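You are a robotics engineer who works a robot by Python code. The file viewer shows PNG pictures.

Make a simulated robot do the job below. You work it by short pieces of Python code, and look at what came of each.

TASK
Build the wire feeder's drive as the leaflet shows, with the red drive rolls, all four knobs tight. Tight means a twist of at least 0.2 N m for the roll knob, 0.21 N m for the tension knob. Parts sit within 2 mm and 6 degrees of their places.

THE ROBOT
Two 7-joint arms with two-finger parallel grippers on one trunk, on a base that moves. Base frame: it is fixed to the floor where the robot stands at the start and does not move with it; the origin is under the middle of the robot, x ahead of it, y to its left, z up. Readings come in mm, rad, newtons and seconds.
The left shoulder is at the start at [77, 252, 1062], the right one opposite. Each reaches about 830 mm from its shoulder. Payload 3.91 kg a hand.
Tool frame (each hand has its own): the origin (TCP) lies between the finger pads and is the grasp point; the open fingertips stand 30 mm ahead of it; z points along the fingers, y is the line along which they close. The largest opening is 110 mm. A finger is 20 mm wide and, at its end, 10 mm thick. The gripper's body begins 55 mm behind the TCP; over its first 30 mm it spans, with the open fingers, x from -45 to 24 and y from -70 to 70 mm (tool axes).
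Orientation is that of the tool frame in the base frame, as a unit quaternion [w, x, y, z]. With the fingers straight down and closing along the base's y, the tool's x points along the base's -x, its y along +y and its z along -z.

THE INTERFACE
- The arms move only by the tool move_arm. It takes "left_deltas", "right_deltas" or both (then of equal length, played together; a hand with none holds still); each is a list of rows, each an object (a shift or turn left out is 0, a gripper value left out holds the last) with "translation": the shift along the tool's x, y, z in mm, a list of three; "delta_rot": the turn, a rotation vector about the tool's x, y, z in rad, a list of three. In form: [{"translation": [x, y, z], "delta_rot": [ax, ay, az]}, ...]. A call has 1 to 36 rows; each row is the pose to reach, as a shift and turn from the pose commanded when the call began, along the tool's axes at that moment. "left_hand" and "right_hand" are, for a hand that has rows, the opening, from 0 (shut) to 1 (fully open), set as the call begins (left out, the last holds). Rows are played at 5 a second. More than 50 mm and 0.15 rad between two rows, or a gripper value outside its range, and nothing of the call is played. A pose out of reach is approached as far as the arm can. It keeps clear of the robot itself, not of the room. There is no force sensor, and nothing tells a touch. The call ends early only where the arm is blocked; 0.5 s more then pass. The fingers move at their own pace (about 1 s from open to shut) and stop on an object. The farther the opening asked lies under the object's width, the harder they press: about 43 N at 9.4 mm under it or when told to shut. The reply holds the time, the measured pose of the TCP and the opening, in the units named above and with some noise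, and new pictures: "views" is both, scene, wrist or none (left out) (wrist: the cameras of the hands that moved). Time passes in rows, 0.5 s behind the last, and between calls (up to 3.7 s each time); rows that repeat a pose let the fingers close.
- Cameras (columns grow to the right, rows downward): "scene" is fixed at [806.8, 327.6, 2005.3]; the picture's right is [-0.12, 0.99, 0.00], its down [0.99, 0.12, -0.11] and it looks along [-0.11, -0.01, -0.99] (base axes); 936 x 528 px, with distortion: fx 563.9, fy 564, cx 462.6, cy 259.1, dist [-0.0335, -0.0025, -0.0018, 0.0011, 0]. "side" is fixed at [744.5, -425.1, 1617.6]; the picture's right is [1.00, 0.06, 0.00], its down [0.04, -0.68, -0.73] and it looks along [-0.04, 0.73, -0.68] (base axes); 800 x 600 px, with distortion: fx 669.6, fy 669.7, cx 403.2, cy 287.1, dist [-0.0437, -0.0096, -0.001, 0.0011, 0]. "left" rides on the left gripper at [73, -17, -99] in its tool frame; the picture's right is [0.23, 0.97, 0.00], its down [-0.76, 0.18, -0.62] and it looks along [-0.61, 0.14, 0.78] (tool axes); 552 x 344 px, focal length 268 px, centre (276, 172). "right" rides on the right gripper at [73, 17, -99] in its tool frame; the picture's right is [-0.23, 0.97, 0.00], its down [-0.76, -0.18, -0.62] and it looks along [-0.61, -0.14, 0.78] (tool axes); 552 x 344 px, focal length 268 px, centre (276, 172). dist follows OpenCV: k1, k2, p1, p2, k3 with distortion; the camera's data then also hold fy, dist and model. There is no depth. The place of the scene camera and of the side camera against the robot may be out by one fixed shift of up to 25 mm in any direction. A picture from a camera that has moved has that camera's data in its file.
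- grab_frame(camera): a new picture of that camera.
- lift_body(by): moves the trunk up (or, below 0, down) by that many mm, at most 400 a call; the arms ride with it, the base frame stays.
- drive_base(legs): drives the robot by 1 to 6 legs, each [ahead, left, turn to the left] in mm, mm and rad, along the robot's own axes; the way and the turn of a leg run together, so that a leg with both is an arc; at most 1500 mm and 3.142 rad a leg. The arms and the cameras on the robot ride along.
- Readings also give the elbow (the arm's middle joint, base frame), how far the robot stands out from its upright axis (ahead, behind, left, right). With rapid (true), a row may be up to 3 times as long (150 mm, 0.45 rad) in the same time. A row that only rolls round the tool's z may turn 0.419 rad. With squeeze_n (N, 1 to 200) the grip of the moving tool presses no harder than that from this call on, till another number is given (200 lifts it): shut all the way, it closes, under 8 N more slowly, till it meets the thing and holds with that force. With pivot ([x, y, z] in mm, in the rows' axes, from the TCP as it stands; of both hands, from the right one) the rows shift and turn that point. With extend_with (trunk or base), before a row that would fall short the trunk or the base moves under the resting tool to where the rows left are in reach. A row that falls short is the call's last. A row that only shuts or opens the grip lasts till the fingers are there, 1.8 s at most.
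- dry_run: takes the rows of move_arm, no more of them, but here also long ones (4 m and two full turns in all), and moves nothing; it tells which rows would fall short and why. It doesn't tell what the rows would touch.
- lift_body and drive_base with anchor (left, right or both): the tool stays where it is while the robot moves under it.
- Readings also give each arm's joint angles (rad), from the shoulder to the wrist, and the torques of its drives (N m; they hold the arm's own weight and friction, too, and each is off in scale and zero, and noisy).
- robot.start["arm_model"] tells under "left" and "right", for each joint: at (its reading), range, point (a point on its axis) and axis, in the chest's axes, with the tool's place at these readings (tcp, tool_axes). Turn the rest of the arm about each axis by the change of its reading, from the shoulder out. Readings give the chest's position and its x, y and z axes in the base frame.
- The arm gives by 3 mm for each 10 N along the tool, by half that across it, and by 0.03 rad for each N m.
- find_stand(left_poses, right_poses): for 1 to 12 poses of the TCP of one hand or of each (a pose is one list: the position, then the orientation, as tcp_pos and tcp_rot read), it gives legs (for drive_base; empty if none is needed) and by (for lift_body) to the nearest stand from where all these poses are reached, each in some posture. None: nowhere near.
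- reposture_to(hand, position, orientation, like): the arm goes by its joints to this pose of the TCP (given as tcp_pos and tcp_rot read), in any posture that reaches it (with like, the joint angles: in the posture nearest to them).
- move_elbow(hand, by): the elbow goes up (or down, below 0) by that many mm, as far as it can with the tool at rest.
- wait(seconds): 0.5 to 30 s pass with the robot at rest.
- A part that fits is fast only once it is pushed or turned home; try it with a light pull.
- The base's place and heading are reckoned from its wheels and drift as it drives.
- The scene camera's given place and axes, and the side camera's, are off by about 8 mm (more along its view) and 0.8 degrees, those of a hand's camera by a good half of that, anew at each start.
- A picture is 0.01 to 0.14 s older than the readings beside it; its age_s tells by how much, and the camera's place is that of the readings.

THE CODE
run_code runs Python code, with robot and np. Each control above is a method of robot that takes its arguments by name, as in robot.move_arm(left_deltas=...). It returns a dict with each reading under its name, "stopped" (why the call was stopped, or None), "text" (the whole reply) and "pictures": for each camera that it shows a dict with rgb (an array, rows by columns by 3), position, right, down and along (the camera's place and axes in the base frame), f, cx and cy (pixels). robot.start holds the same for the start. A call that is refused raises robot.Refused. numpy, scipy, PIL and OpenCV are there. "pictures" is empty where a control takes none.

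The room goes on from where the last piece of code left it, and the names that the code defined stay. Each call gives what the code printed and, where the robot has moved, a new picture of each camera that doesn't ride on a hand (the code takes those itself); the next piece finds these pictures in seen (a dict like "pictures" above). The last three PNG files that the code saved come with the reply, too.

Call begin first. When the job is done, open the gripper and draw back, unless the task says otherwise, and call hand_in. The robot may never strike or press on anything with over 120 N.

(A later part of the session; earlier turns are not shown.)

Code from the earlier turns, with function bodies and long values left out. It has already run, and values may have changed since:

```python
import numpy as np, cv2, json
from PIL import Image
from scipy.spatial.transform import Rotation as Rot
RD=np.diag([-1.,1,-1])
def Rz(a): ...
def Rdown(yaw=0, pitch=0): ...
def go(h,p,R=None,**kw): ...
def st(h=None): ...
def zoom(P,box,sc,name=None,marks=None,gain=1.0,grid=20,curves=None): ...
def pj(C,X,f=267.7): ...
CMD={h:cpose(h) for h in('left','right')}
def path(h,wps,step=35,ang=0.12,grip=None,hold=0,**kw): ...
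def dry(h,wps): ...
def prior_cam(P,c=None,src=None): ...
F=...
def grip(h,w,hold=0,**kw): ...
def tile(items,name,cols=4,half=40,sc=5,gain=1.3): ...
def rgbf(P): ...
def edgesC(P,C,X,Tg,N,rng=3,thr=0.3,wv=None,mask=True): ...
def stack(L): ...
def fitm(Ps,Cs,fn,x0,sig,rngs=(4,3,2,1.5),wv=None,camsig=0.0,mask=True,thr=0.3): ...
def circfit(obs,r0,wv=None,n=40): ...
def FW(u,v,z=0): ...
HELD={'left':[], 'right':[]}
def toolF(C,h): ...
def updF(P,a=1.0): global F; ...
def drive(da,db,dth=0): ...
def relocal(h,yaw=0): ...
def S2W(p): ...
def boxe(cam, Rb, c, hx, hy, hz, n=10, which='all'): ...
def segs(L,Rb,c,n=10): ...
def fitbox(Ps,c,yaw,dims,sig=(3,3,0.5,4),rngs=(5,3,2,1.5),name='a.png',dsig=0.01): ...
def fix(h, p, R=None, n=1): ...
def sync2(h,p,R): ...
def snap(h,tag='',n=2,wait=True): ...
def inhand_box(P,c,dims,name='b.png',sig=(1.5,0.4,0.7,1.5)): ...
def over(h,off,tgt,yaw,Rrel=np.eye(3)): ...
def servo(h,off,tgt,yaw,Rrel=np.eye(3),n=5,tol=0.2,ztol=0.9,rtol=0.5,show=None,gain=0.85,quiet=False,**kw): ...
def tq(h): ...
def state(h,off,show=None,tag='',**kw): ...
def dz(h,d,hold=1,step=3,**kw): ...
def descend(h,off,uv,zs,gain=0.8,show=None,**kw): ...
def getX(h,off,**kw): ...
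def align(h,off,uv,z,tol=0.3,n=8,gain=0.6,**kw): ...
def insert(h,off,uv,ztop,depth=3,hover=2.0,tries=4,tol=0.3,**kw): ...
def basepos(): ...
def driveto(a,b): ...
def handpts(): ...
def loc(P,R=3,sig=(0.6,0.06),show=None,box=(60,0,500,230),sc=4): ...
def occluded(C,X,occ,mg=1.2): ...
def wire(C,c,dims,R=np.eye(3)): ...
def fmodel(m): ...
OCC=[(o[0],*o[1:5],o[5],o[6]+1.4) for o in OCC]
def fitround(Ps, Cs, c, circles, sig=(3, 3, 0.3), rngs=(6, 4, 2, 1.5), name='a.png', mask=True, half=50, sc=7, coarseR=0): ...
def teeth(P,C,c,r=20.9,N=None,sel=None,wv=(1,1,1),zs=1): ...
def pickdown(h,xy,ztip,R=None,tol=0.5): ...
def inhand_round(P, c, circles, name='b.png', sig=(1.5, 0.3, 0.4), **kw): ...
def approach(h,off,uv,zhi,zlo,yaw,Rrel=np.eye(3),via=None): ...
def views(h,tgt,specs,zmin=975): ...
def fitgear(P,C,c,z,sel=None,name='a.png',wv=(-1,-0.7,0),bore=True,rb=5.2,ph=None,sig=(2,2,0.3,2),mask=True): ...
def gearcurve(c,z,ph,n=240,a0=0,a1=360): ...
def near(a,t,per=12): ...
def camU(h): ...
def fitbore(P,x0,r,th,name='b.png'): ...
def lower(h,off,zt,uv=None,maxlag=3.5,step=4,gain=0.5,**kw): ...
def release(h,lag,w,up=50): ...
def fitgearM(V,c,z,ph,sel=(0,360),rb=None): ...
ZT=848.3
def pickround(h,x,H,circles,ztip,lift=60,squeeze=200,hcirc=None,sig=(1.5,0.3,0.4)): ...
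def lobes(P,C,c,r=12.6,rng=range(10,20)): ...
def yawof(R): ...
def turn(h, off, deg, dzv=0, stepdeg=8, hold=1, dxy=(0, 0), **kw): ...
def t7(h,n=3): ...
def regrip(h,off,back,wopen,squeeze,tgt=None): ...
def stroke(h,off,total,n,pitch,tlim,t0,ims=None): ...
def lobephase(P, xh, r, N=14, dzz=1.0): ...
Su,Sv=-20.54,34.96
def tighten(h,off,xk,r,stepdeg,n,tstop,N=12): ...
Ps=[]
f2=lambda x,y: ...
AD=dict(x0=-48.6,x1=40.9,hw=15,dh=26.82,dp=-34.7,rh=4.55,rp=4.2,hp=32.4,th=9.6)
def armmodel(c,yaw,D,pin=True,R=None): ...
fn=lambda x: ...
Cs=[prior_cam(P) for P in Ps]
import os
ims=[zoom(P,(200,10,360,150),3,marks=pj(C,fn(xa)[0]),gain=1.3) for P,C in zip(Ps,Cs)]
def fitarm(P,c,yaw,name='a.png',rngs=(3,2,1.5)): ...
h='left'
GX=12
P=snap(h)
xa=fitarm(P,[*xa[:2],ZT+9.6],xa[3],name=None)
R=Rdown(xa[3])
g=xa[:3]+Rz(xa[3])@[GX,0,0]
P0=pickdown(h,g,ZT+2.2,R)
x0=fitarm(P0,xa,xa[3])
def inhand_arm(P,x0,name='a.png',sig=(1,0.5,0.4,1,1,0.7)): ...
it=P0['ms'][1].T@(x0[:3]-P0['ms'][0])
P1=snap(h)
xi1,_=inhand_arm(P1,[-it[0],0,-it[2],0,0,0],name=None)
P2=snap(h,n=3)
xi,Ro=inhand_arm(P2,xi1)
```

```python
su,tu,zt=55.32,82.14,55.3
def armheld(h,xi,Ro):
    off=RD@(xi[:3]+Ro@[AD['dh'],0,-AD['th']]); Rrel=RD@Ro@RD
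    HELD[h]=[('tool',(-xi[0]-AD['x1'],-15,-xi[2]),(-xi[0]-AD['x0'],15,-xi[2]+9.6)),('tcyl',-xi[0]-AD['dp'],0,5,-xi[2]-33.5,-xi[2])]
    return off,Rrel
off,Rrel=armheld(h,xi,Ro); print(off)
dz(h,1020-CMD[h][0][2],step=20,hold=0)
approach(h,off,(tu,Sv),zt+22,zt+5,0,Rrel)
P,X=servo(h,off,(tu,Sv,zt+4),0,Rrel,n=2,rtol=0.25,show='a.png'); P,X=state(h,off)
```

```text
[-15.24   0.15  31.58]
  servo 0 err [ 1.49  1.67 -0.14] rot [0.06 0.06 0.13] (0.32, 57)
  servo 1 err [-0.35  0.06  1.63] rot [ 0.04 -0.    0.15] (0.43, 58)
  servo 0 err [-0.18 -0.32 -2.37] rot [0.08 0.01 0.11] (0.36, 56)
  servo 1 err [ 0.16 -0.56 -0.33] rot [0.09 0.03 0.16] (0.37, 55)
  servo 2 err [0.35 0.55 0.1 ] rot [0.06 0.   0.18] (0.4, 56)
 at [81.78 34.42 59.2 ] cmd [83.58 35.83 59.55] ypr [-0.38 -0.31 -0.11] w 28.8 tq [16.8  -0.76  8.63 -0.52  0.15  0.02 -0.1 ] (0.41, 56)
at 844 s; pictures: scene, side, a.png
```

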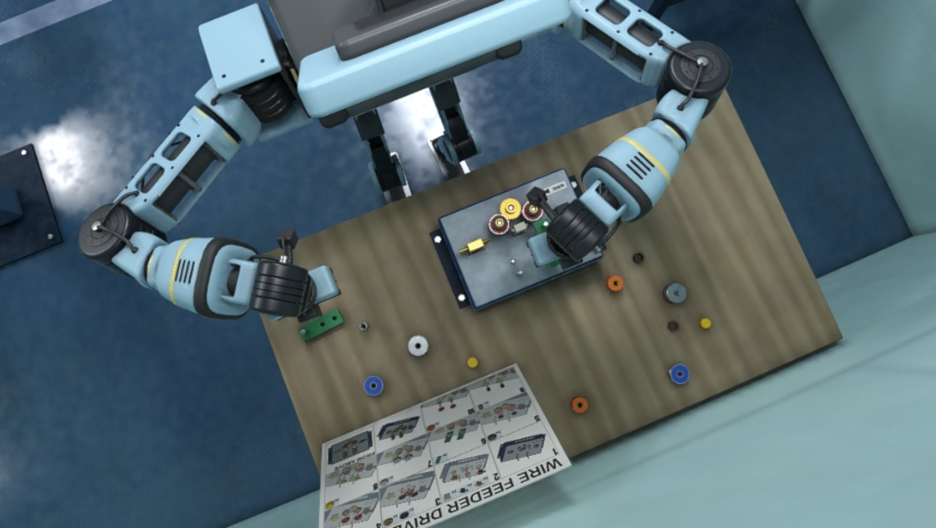

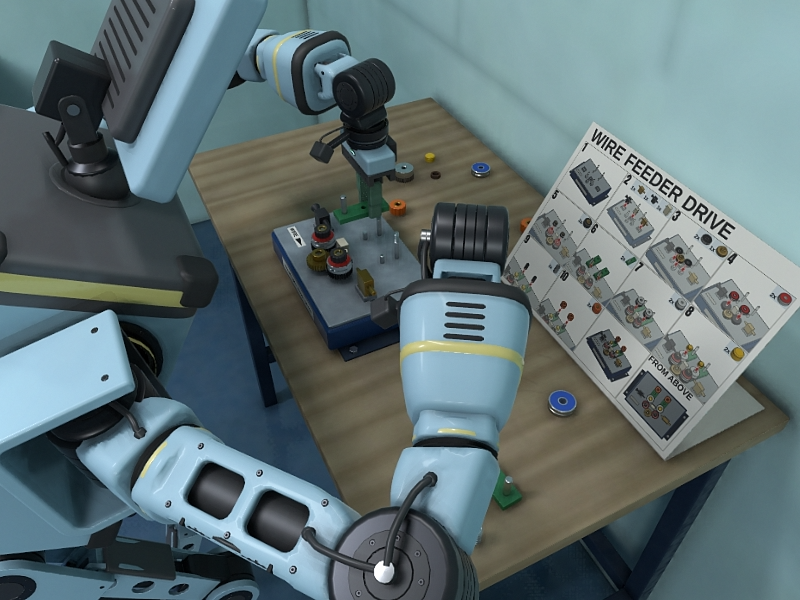

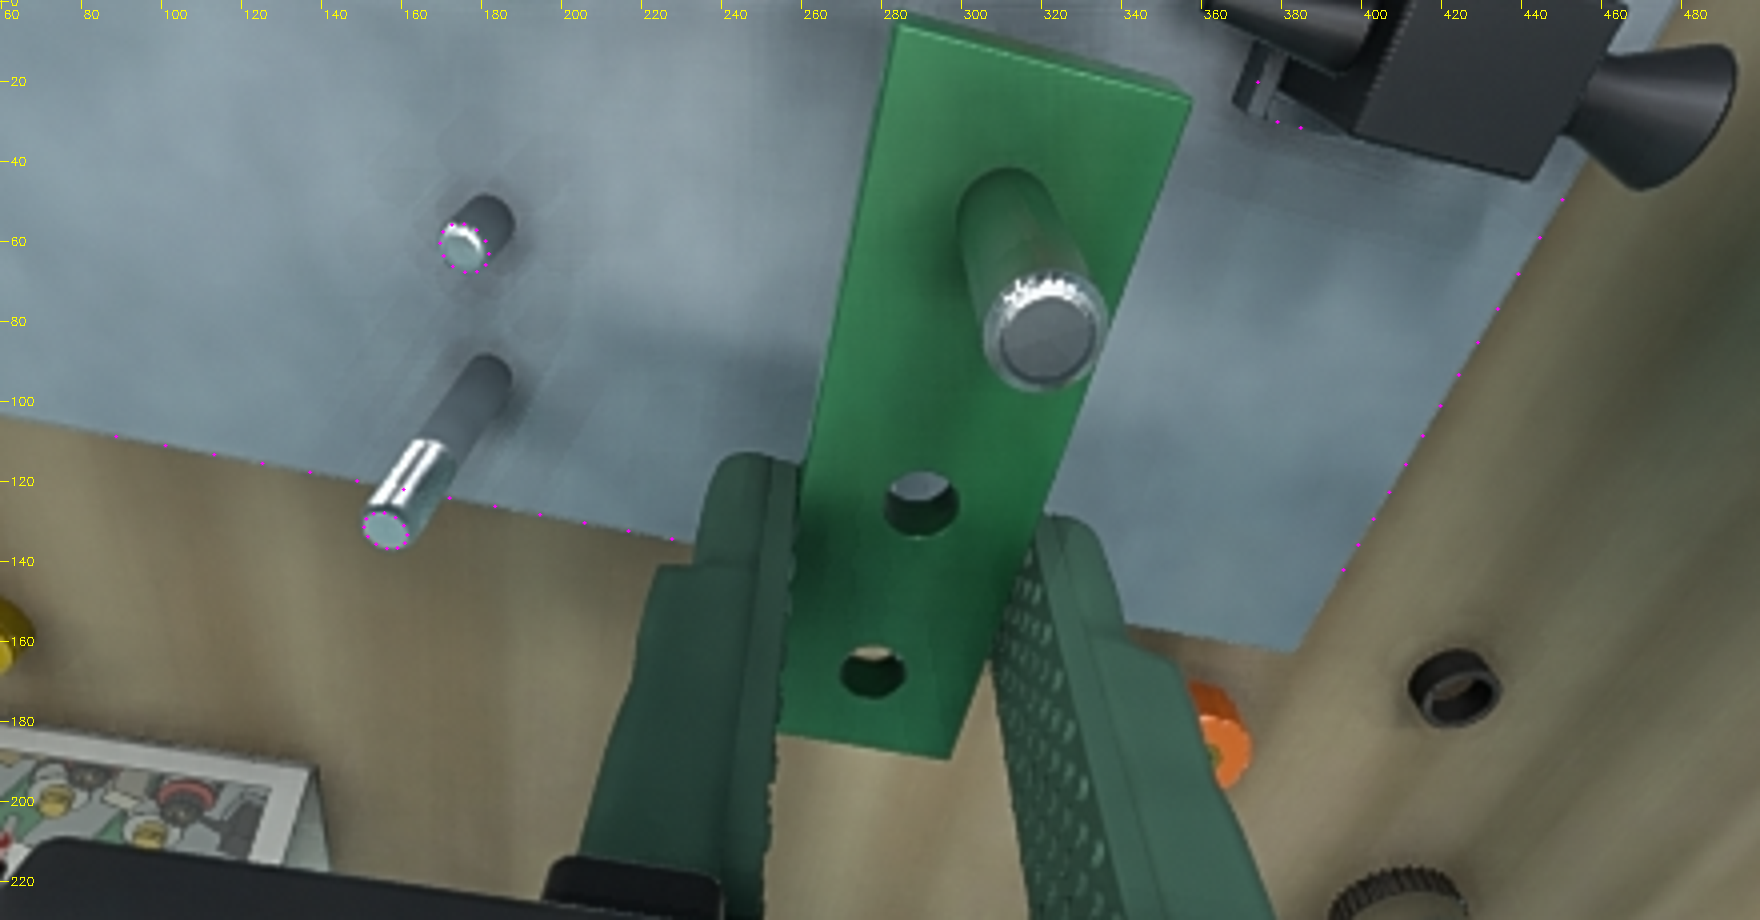

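```python
ok,P,X=insert(h,off,(tu,Sv),zt,depth=3,hover=2.5,tol=0.35,tries=3); print(ok)
xi2,Ro2=inhand_arm(P,xi)
```

```text
aligned 8 [81.41 35.06 57.92] err [ 0.73 -0.1  -0.12] (0.42, 56)
  try 0 [82.49 34.63 52.5 ] lag 0.20 tq [16.68 -1.12  8.18 -0.94 -0.03  0.   -0.04]
True
in hand [-11.36   0.01 -21.77   0.44   0.77   0.33] 0.22 80
at 850 s; pictures: scene, side, a.png
```

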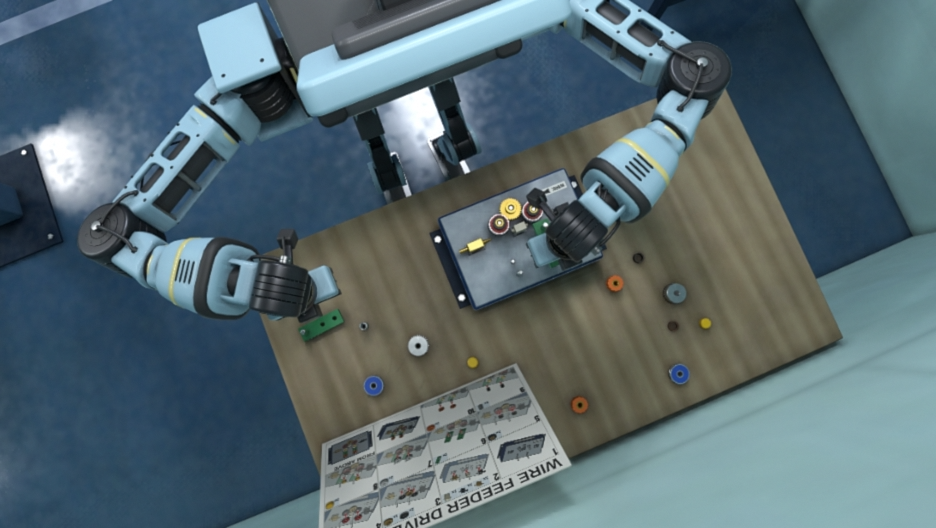

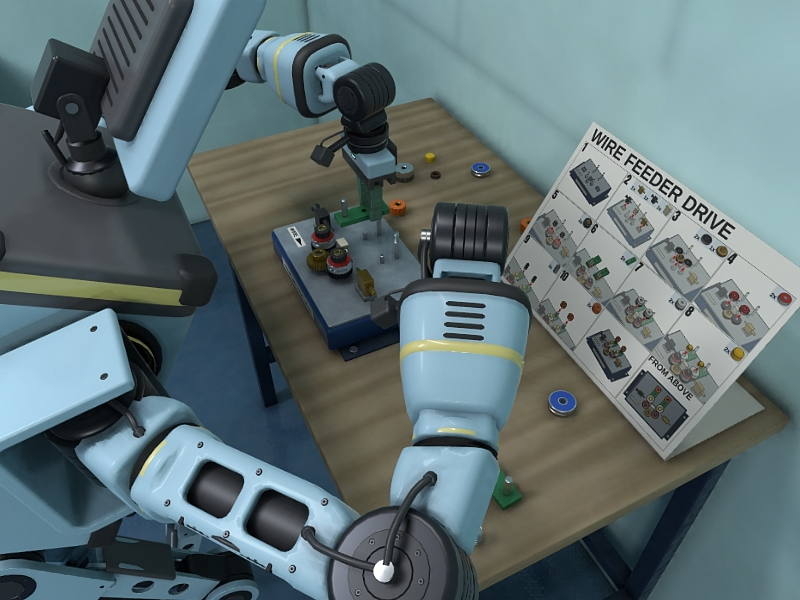

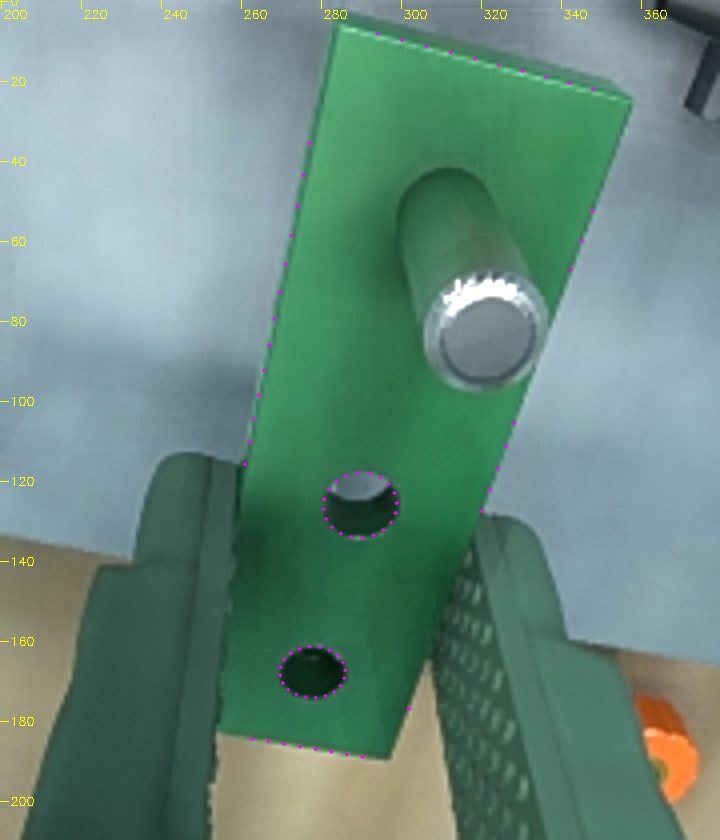

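```python
def slide(h,off,uv,zend,step=4,maxlag=1.8,gain=0.5,**kw):
    P,X=getX(h,off,**kw); z0=X[2]; c=0
    while z0-c>zend+0.3:
        d=min(step,z0-c-zend); e=np.zeros(3); e[:2]=np.clip((np.array(uv)-X[:2])*gain,-0.5,0.5)
        go(h,CMD[h][0]+Rz(F[3])@e-[0,0,d],step=3,hold=1); c+=d; P,X=getX(h,off,**kw); lag=X[2]-(z0-c)
        print('  z',X,'lag %.1f'%lag,'tq',tq(h),'w',P['w'],P['fit'][1:])
        if lag>maxlag: return False,P,X,lag
    return True,P,X,lag
ok,P,X,lag=slide(h,off,(tu,Sv),19,step=4.5); print(ok)
xi2,Ro2=inhand_arm(P,xi); P,X=state(h,off,show='b.png')
p,R=toolF(P['C'],h); print('mid hole',p+R@(RD@(xi2[:3]+Ro2@[0,0,-9.6])),'end',p+R@(RD@(xi2[:3]+Ro2@[AD['dh'],0,-9.6])))
```

```text
z [81.93 34.95 48.  ] lag 0.0 tq [17.52  0.19  8.77 -0.75  0.   -0.06 -0.18] w 28.8 (0.34, 51)
  z [82.05 34.31 43.45] lag -0.1 tq [17.11  0.34  8.72 -0.59 -0.01  0.06 -0.04] w 28.8 (0.31, 55)
  z [82.16 35.35 38.97] lag -0.0 tq [17.11 -1.36  8.67 -0.66  0.03  0.06 -0.07] w 28.8 (0.35, 57)
  z [81.47 35.47 35.62] lag 1.1 tq [15.97 -0.89  8.16 -1.11  0.04  0.12 -0.07] w 28.8 (0.34, 53)
  z [82.28 34.35 29.98] lag -0.0 tq [16.76 -1.02  8.84 -0.64 -0.17  0.42 -0.13] w 28.8 (0.28, 55)
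  z [82.11 34.35 24.72] lag -0.8 tq [16.71 -1.82  8.91  0.26  0.12  0.38 -0.11] w 28.8 (0.33, 60)
  z [82.26 34.35 19.9 ] lag -1.1 tq [17.19 -1.14  8.96 -0.67 -0.04  0.09 -0.07] w 28.8 (0.38, 61)
  z [82.32 35.13 17.65] lag -1.3 tq [16.66  0.15  8.67 -1.   -0.05  0.04 -0.16] w 28.8 (0.37, 60)
True
in hand [-11.65   0.11 -21.55   0.35   0.35   0.07] 0.2 71
 at [82.32 35.13 17.65] cmd [83.17 37.   19.04] ypr [-0.48 -0.27 -0.15] w 28.8 tq [16.66  0.15  8.67 -1.   -0.05  0.04 -0.16] (0.36, 60)
mid hole [55.36 35.33 17.95] end [82.21 35.27 17.92]
at 855 s; pictures: scene, side, a.png, b.png
```

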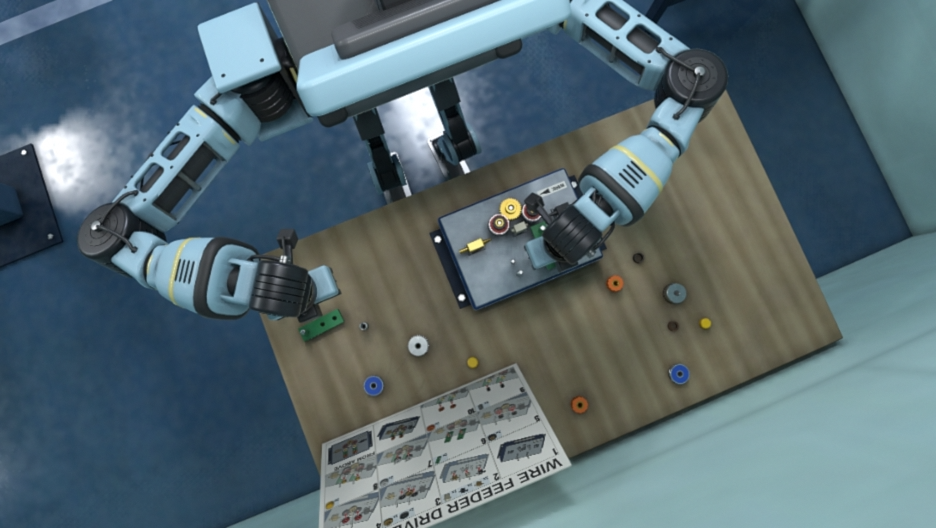

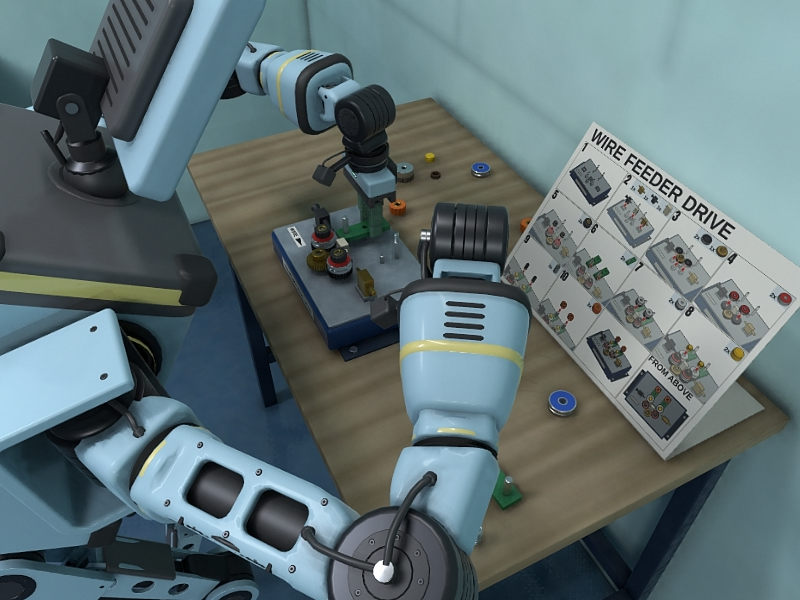

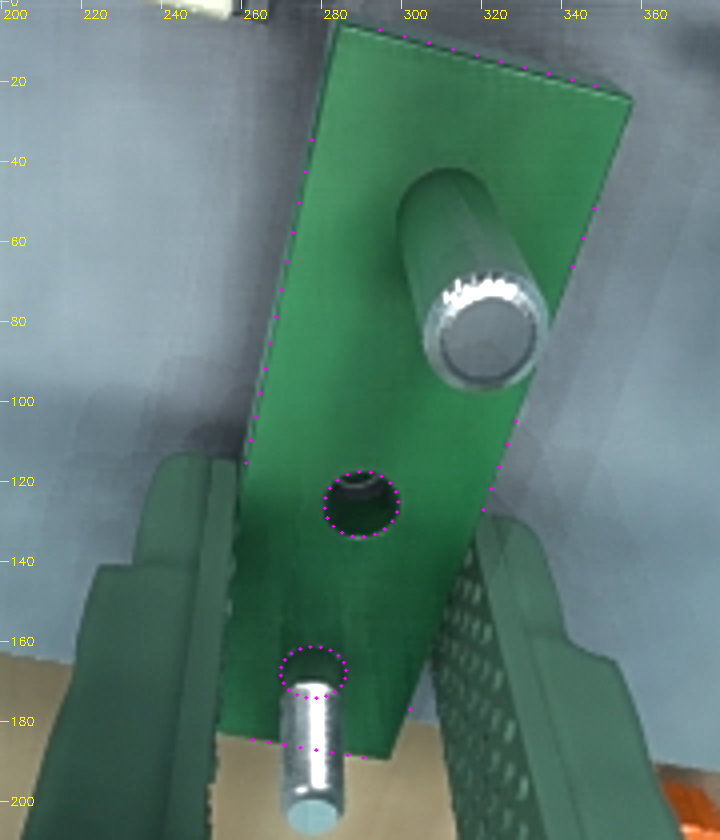

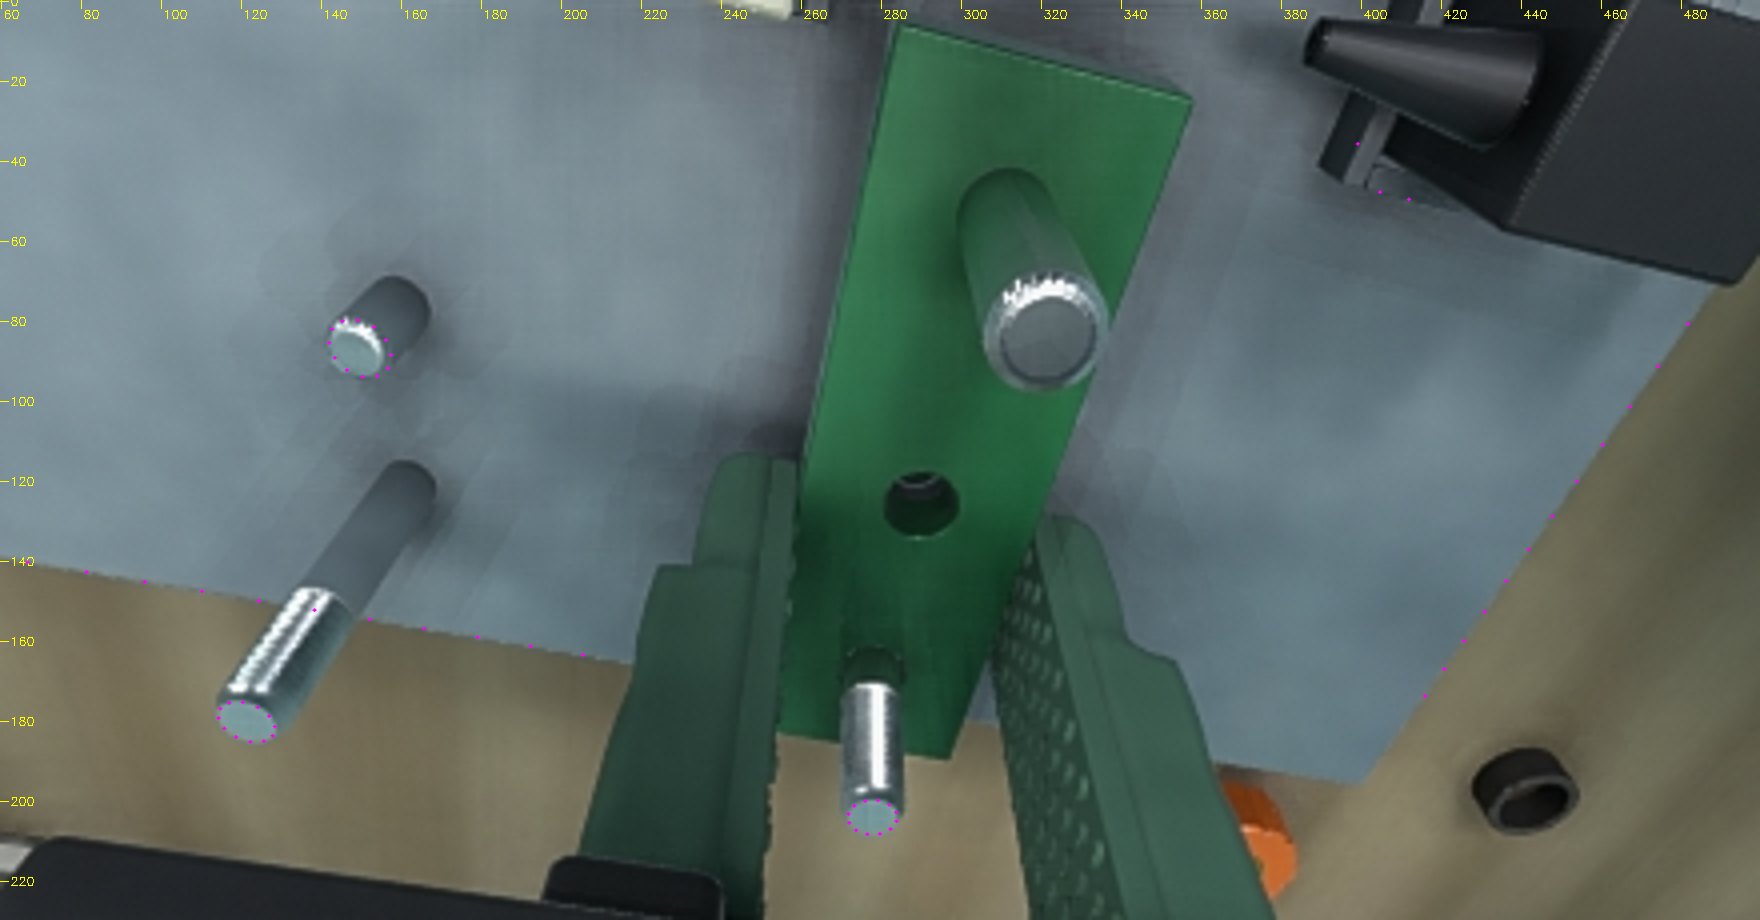

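```python
ok,P,X,lag=slide(h,off,(tu,Sv),6,step=3.5); print(ok)
xi2,Ro2=inhand_arm(P,xi,name=None)
if ok:
    P,X,lag=lower(h,off,1.3,(tu,Sv),maxlag=2.0,step=3); xi2,Ro2=inhand_arm(P,xi)
```

```text
z [82.33 35.25 14.91] lag 0.8 tq [16.66 -0.03  8.51 -0.57 -0.01  0.07 -0.08] w 28.8 (0.33, 60)
  z [82.23 34.87 12.18] lag 1.5 tq [17.2  -0.71  8.96 -0.72 -0.41  0.27 -0.12] w 28.8 (0.4, 63)
  z [82.38 34.64  9.03] lag 1.9 tq [16.98 -1.27  8.74 -0.77 -0.17  0.12 -0.11] w 28.8 (0.35, 60)
False
in hand [-11.49   0.17 -22.01  -0.21   0.19  -0.1 ] 0.2 68
at 857 s; pictures: scene, side
```

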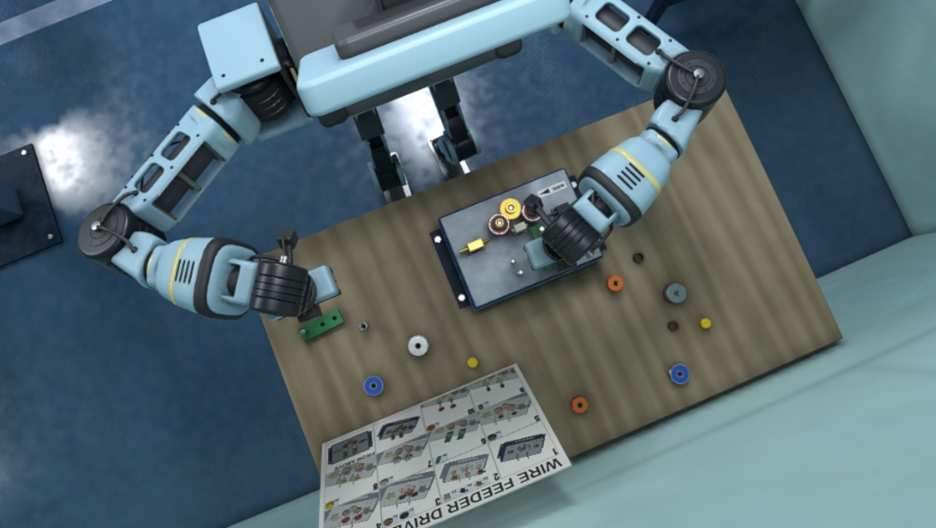

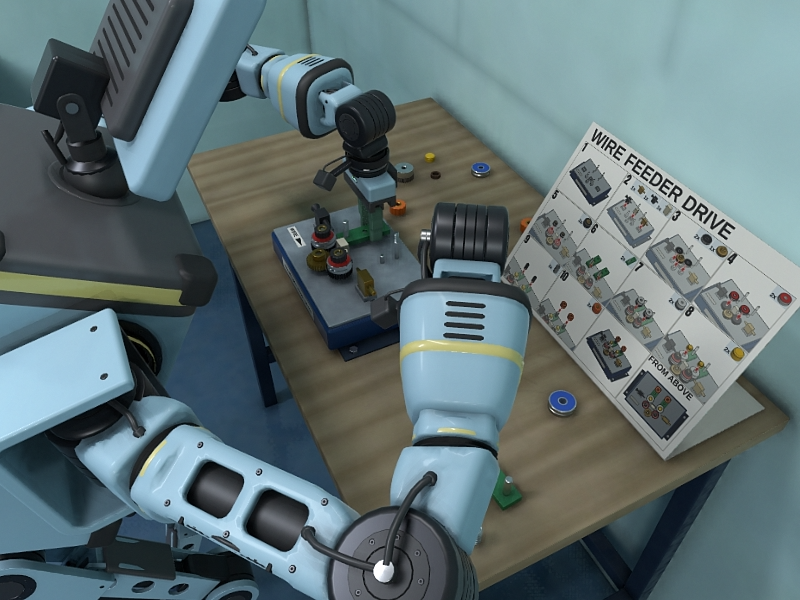

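```python
P,X,lag=lower(h,off,1.3,(tu,Sv),maxlag=2.2,step=3); xi2,Ro2=inhand_arm(P,xi)
```

```text
z [82.39 35.28  5.03] lag -1.0 tq [17.06 -0.99  8.48 -0.64 -0.12  0.05 -0.05] w 28.8 (0.41, 59)
  z [82.05 35.29  2.18] lag -0.9 tq [17.1  -0.49  8.77 -0.53  0.13  0.06 -0.13] w 28.8 (0.45, 50)
  z [82.19 35.16  0.9 ] lag 0.6 tq [15.56 -1.42  8.03 -0.57  0.37 -0.01 -0.17] w 28.8 (0.45, 41)
  z [82.37 35.18  0.78] lag 2.0 tq [13.93 -1.64  6.35 -0.63  0.08  0.14 -0.1 ] w 28.8 (0.38, 40)
  z [82.28 35.17  0.84] lag 3.5 tq [13.23 -1.79  5.03  0.17  0.21  0.24 -0.16] w 28.8 (0.43, 40)
in hand [-11.32   0.05 -21.67   0.58   1.05   0.43] 0.39 62
at 860 s; pictures: scene, side, a.png
```

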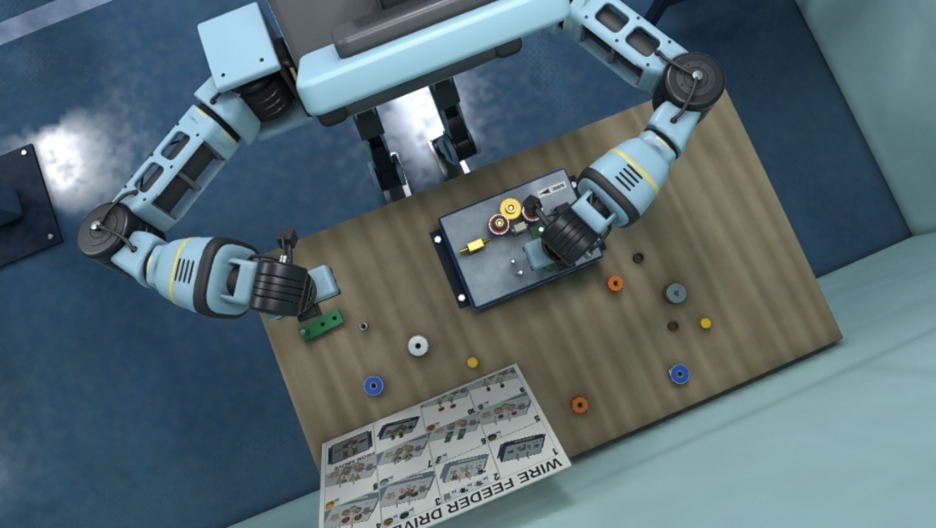

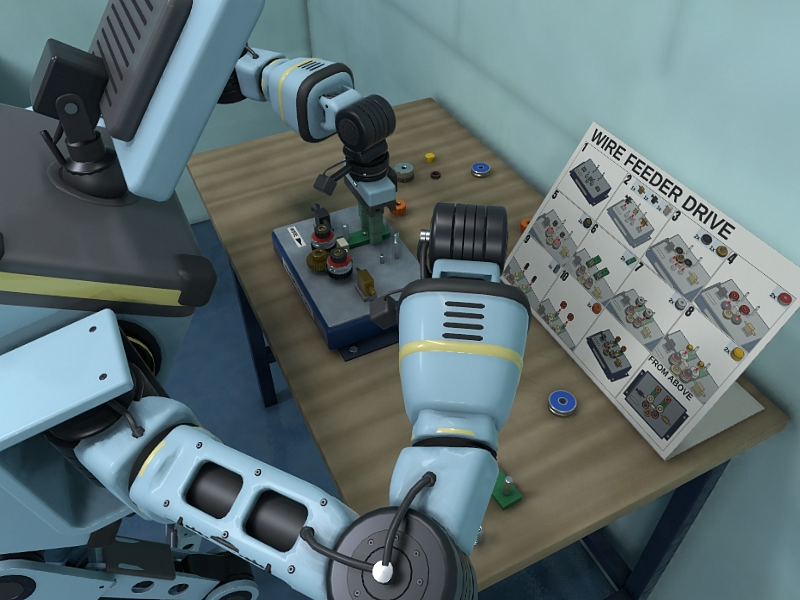

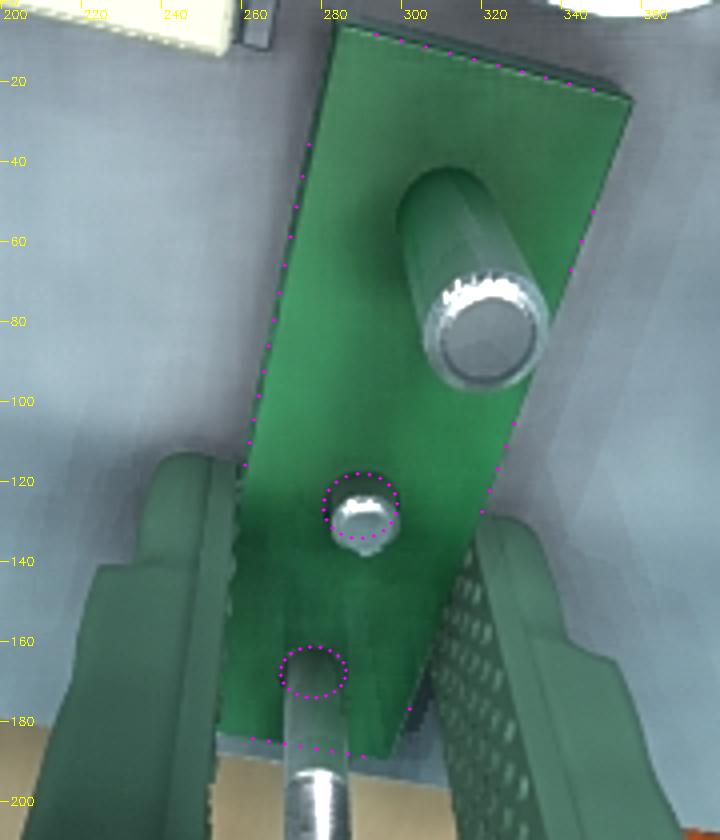

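```python
release(h,lag,42,up=85)
OCC+=[('box',6.4,96.1,Sv-15,Sv+15,0,11),('cyl',20.7,Sv,5,10,44.3)]
P=snap(h); loc(P,show='b.png',sc=2)
go(h,[800,360,1030],Rdown(-10),step=45)
h='right'
m1=S2W([755.8,-357.2,ZT+9.6]); e1=S2W([753.8,-330.3,ZT+9.6]); ya=np.degrees(np.arctan2(*(e1-m1)[1::-1]))-360; print(m1,ya)
g=m1+Rz(ya)@[GX,0,0]; st(h)
wp=[([g[0],g[1],1020],Rdown(y)) for y in np.linspace(0,ya,4)[1:]]+[([g[0],g[1],940],Rdown(ya))]
t=dry(h,wp+[([g[0],g[1],879],Rdown(ya))]); print(t)
if 'every' in t:
    grip(h,46); path(h,wp,ang=0.149); P=snap(h); xa=fitarm(P,m1,ya,rngs=(6,4,3,2,1.5)); st(h)
```

```text
[ 753.13 -359.84  857.9 ] -265.9331086187797
right [ 719.76 -316.42 1040.2 ] ypr [-0.22  0.22  0.06] w 34.2 q [ 2.24  1.08 -1.35  2.04 -1.33  1.85 -2.15] elb [ 535.41 -543.24 1138.  ]
base [287.56 -14.54] 0.5 chest [ 341.51  -11.   1112.9 ]
right hand would fall short: row 9, 10, 11, 12, 13, 14 (row 9: joint 6, 7 at its end (1 is at the shoulder); short by 2.0 mm and 2.077 rad; another posture of the arm reaches the last pose; with extend_with the robot looks for a place from which the rows are in reach)
at 867 s; pictures: scene, side, b.png
```

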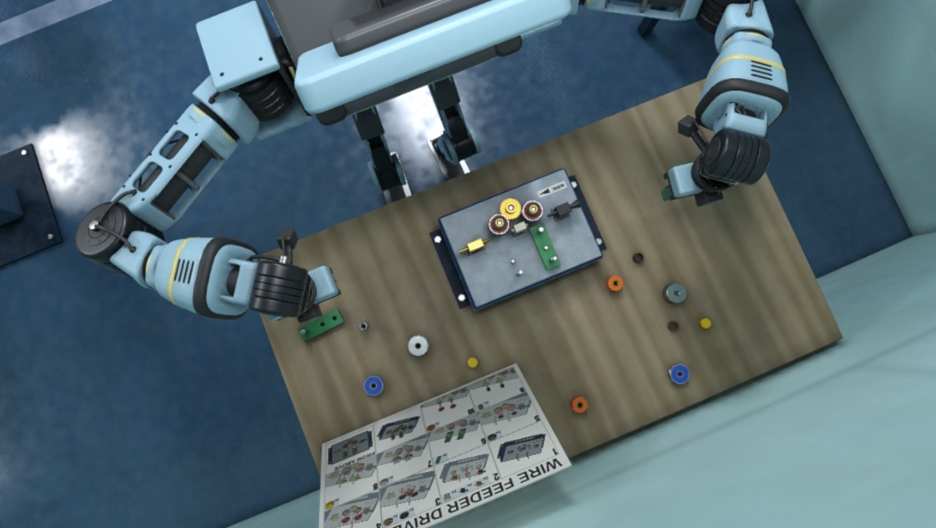

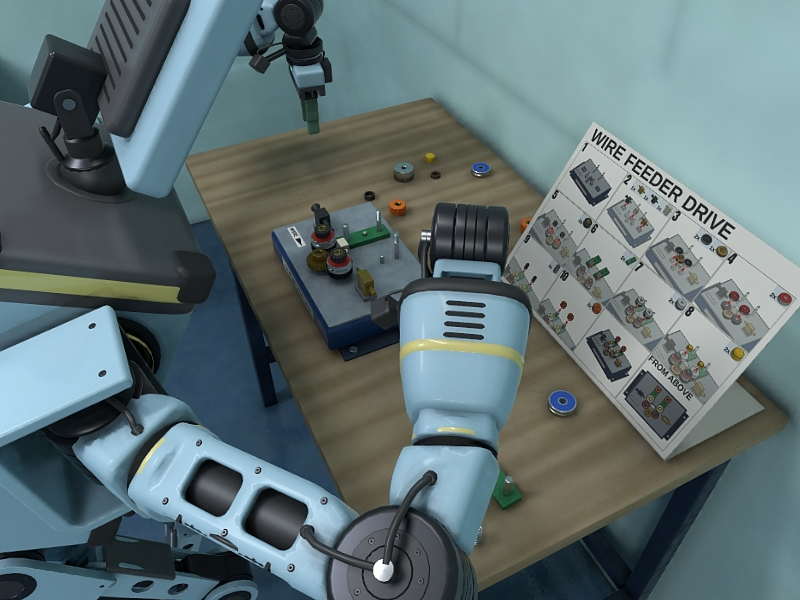

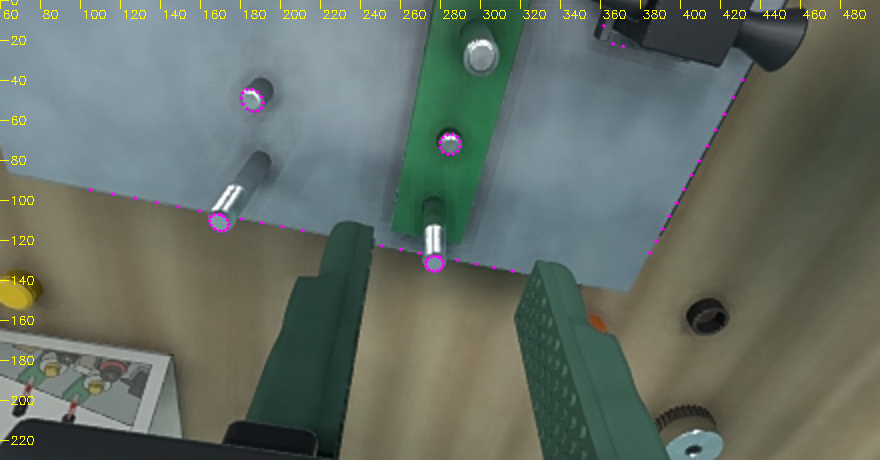

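```python
grip(h,46); path(h,[([g[0],g[1],1020],Rdown(-135))],ang=0.149); st(h)
wp=[([g[0],g[1],1020],Rdown(ya)),([g[0],g[1],940],Rdown(ya))]
t=dry(h,wp+[([g[0],g[1],879],Rdown(ya))]); print(t)
if 'every' in t:
    path(h,wp,ang=0.149); P=snap(h); xa=fitarm(P,m1,ya,rngs=(6,4,3,2,1.5)); st(h)
```

```text
right [ 750.08 -348.38 1022.  ] ypr [-135.1    -0.05   -0.32] w 46.4 q [ 2.19  1.1  -1.37  1.92 -1.42  1.83  0.05] elb [ 533.59 -546.12 1127.  ]
base [287.56 -14.54] 0.5 chest [ 341.29  -10.76 1112.9 ]
every row is in reach
arm [ 754.58 -359.07  857.84 -265.67] 0.16 118
right [ 750.52 -348.62  940.  ] ypr [94.19  0.05 -0.16] w 46.4 q [ 2.02  1.14 -1.4   1.98 -1.56  1.68  2.33] elb [ 523.03 -553.43 1094.8 ]
base [287.56 -14.54] 0.5 chest [ 341.34  -10.68 1112.9 ]
at 875 s; pictures: scene, side, a.png
```

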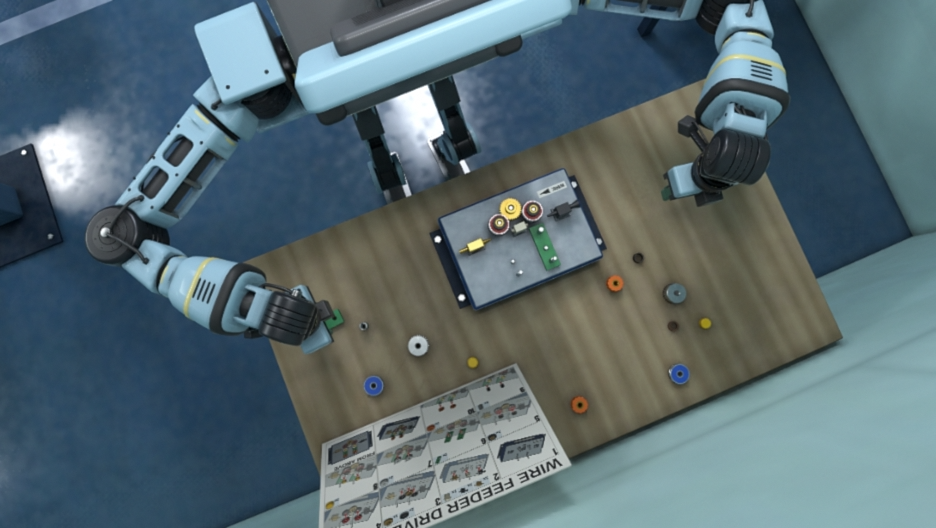

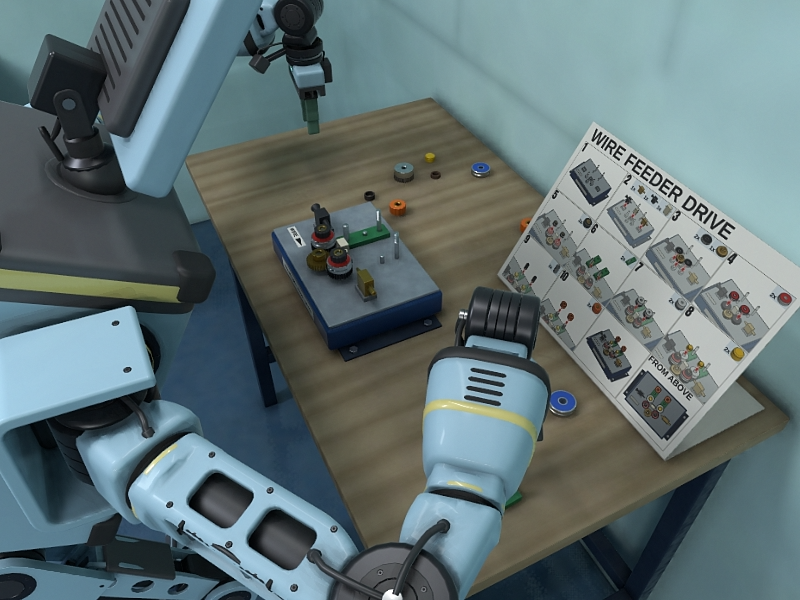

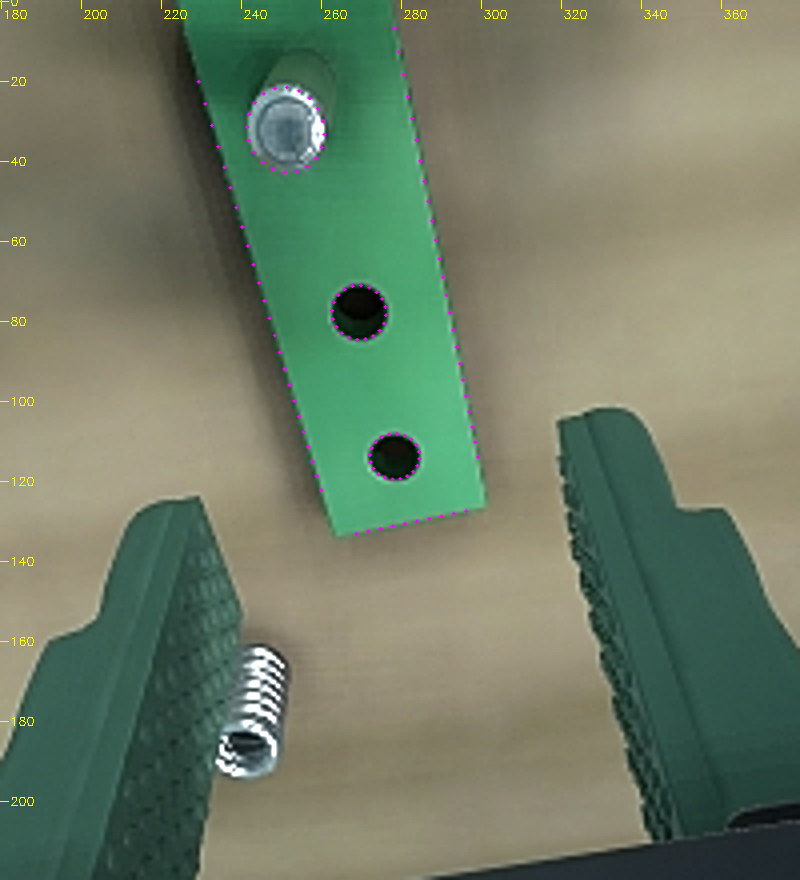

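```python
R=Rdown(xa[3]); g=xa[:3]+Rz(xa[3])@[GX,0,0]
fix(h,[g[0],g[1],912],R)
P0=pickdown(h,g,ZT+2.2,R); x0=fitarm(P0,xa,xa[3],name=None); it=P0['ms'][1].T@(x0[:3]-P0['ms'][0]); print('in tool',it,(x0[3]-yawof(P0['ms'][1]))%360)
assert abs(it[1])<1.6
grip(h,0,hold=2,squeeze_n=200); P1=snap(h); print('w',P1['w'],P1['ms'][0])
xi1,_=inhand_arm(P1,[-it[0],0,-it[2],0,0,0],name=None)
dz(h,1020-CMD[h][0][2],step=20,hold=0); P2=snap(h,n=3); print('w',P2['w'])
xi,Ro=inhand_arm(P2,xi1); off,Rrel=armheld(h,xi,Ro); print(off)
```

```text
pickdown err [ 0.08 -0.93  0.86]
arm [ 753.86 -358.96  858.52 -265.79] 0.18 99
in tool [10.96  0.7  22.81] 359.72992076523064
w 29.2 [ 753.83 -348.05  881.38]
in hand [-11.29   0.09 -22.39  -0.38   0.01  -0.06] 0.14 82
w 29.2
in hand [-11.35   0.15 -22.21  -0.54   0.13  -0.07] 0.12 81
[-15.47  -0.11  31.87]
at 883 s; pictures: scene, side, a.png
```

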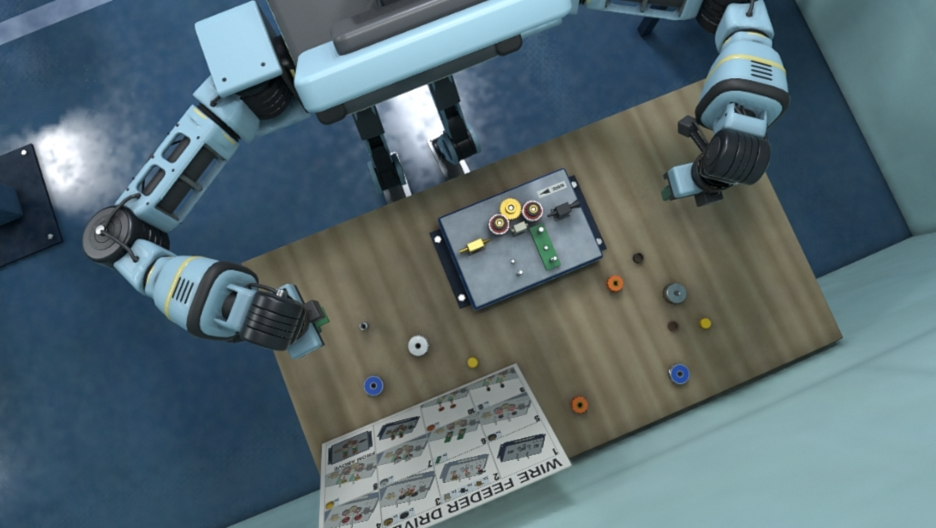

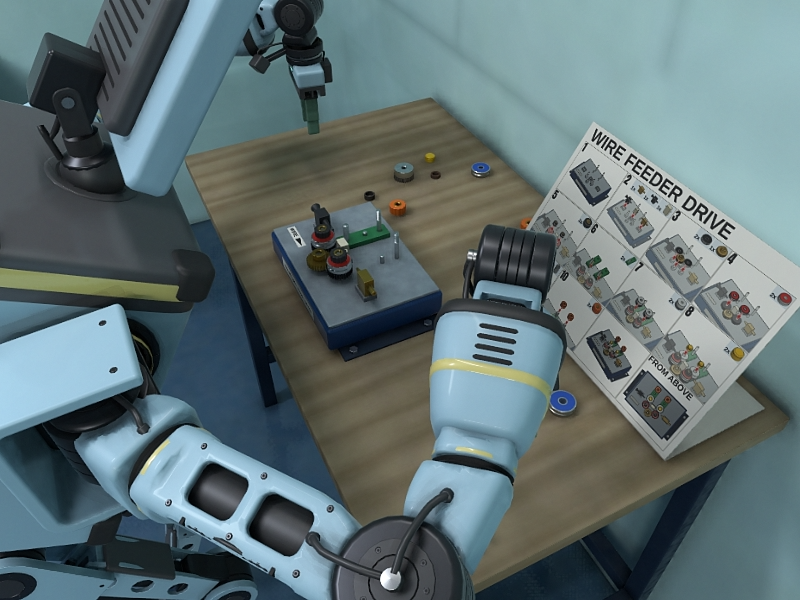

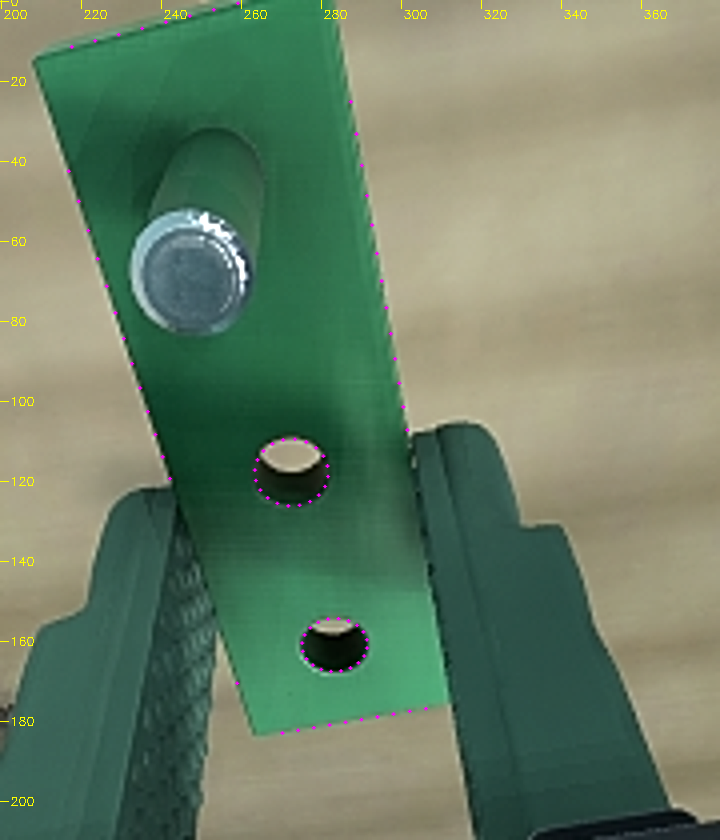

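```python
path(h,[([760,-330,1020],Rdown(-180)),([770,-290,1020],Rdown(-90)),([790,-200,1020],Rdown(0))],ang=0.13); st(h)
approach(h,off,(tu,-Sv),zt+22,zt+6,0,Rrel)
P,X=servo(h,off,(tu,-Sv,zt+4),0,Rrel,n=2,rtol=0.25,show='b.png',sc=3); P,X=state(h,off)
xi2,Ro2=inhand_arm(P,xi,name=None)
```

```text
right [ 790.56 -199.71 1022.3 ] ypr [ 0.14  0.28 -0.16] w 29.2 q [ 2.1   0.66 -1.25  1.77 -1.49  1.89 -2.02] elb [ 639.28 -446.3  1113.5 ]
base [287.47 -14.49] 0.5 chest [ 342.02  -11.73 1111.3 ]
  servo 0 err [ 1.39  1.87 -0.25] rot [-0.37 -0.19 -0.16] (0.31, 60)
  servo 1 err [-0.33 -0.37 -0.59] rot [ 0.36  0.12 -0.23] (0.32, 62)
  servo 0 err [ 0.13  0.23 -1.25] rot [ 0.35  0.15 -0.06] (0.27, 58)
  servo 1 err [-0.74  0.46 -0.61] rot [-0.06  0.39 -0.08] (0.37, 58)
  servo 2 err [ 0.23  0.16 -0.25] rot [-0.32 -0.09 -0.12] (0.37, 60)
 at [ 81.91 -35.12  59.56] cmd [ 83.01 -32.51  59.65] ypr [ 0.66 -0.04  0.38] w 29.2 tq [29.3   0.97  9.65 -0.78 -0.01 -0.07 -0.13] (0.37, 59)
in hand [-11.46   0.09 -21.92  -0.55   0.53  -0.11] 0.17 82
at 896 s; pictures: scene, side, b.png
```

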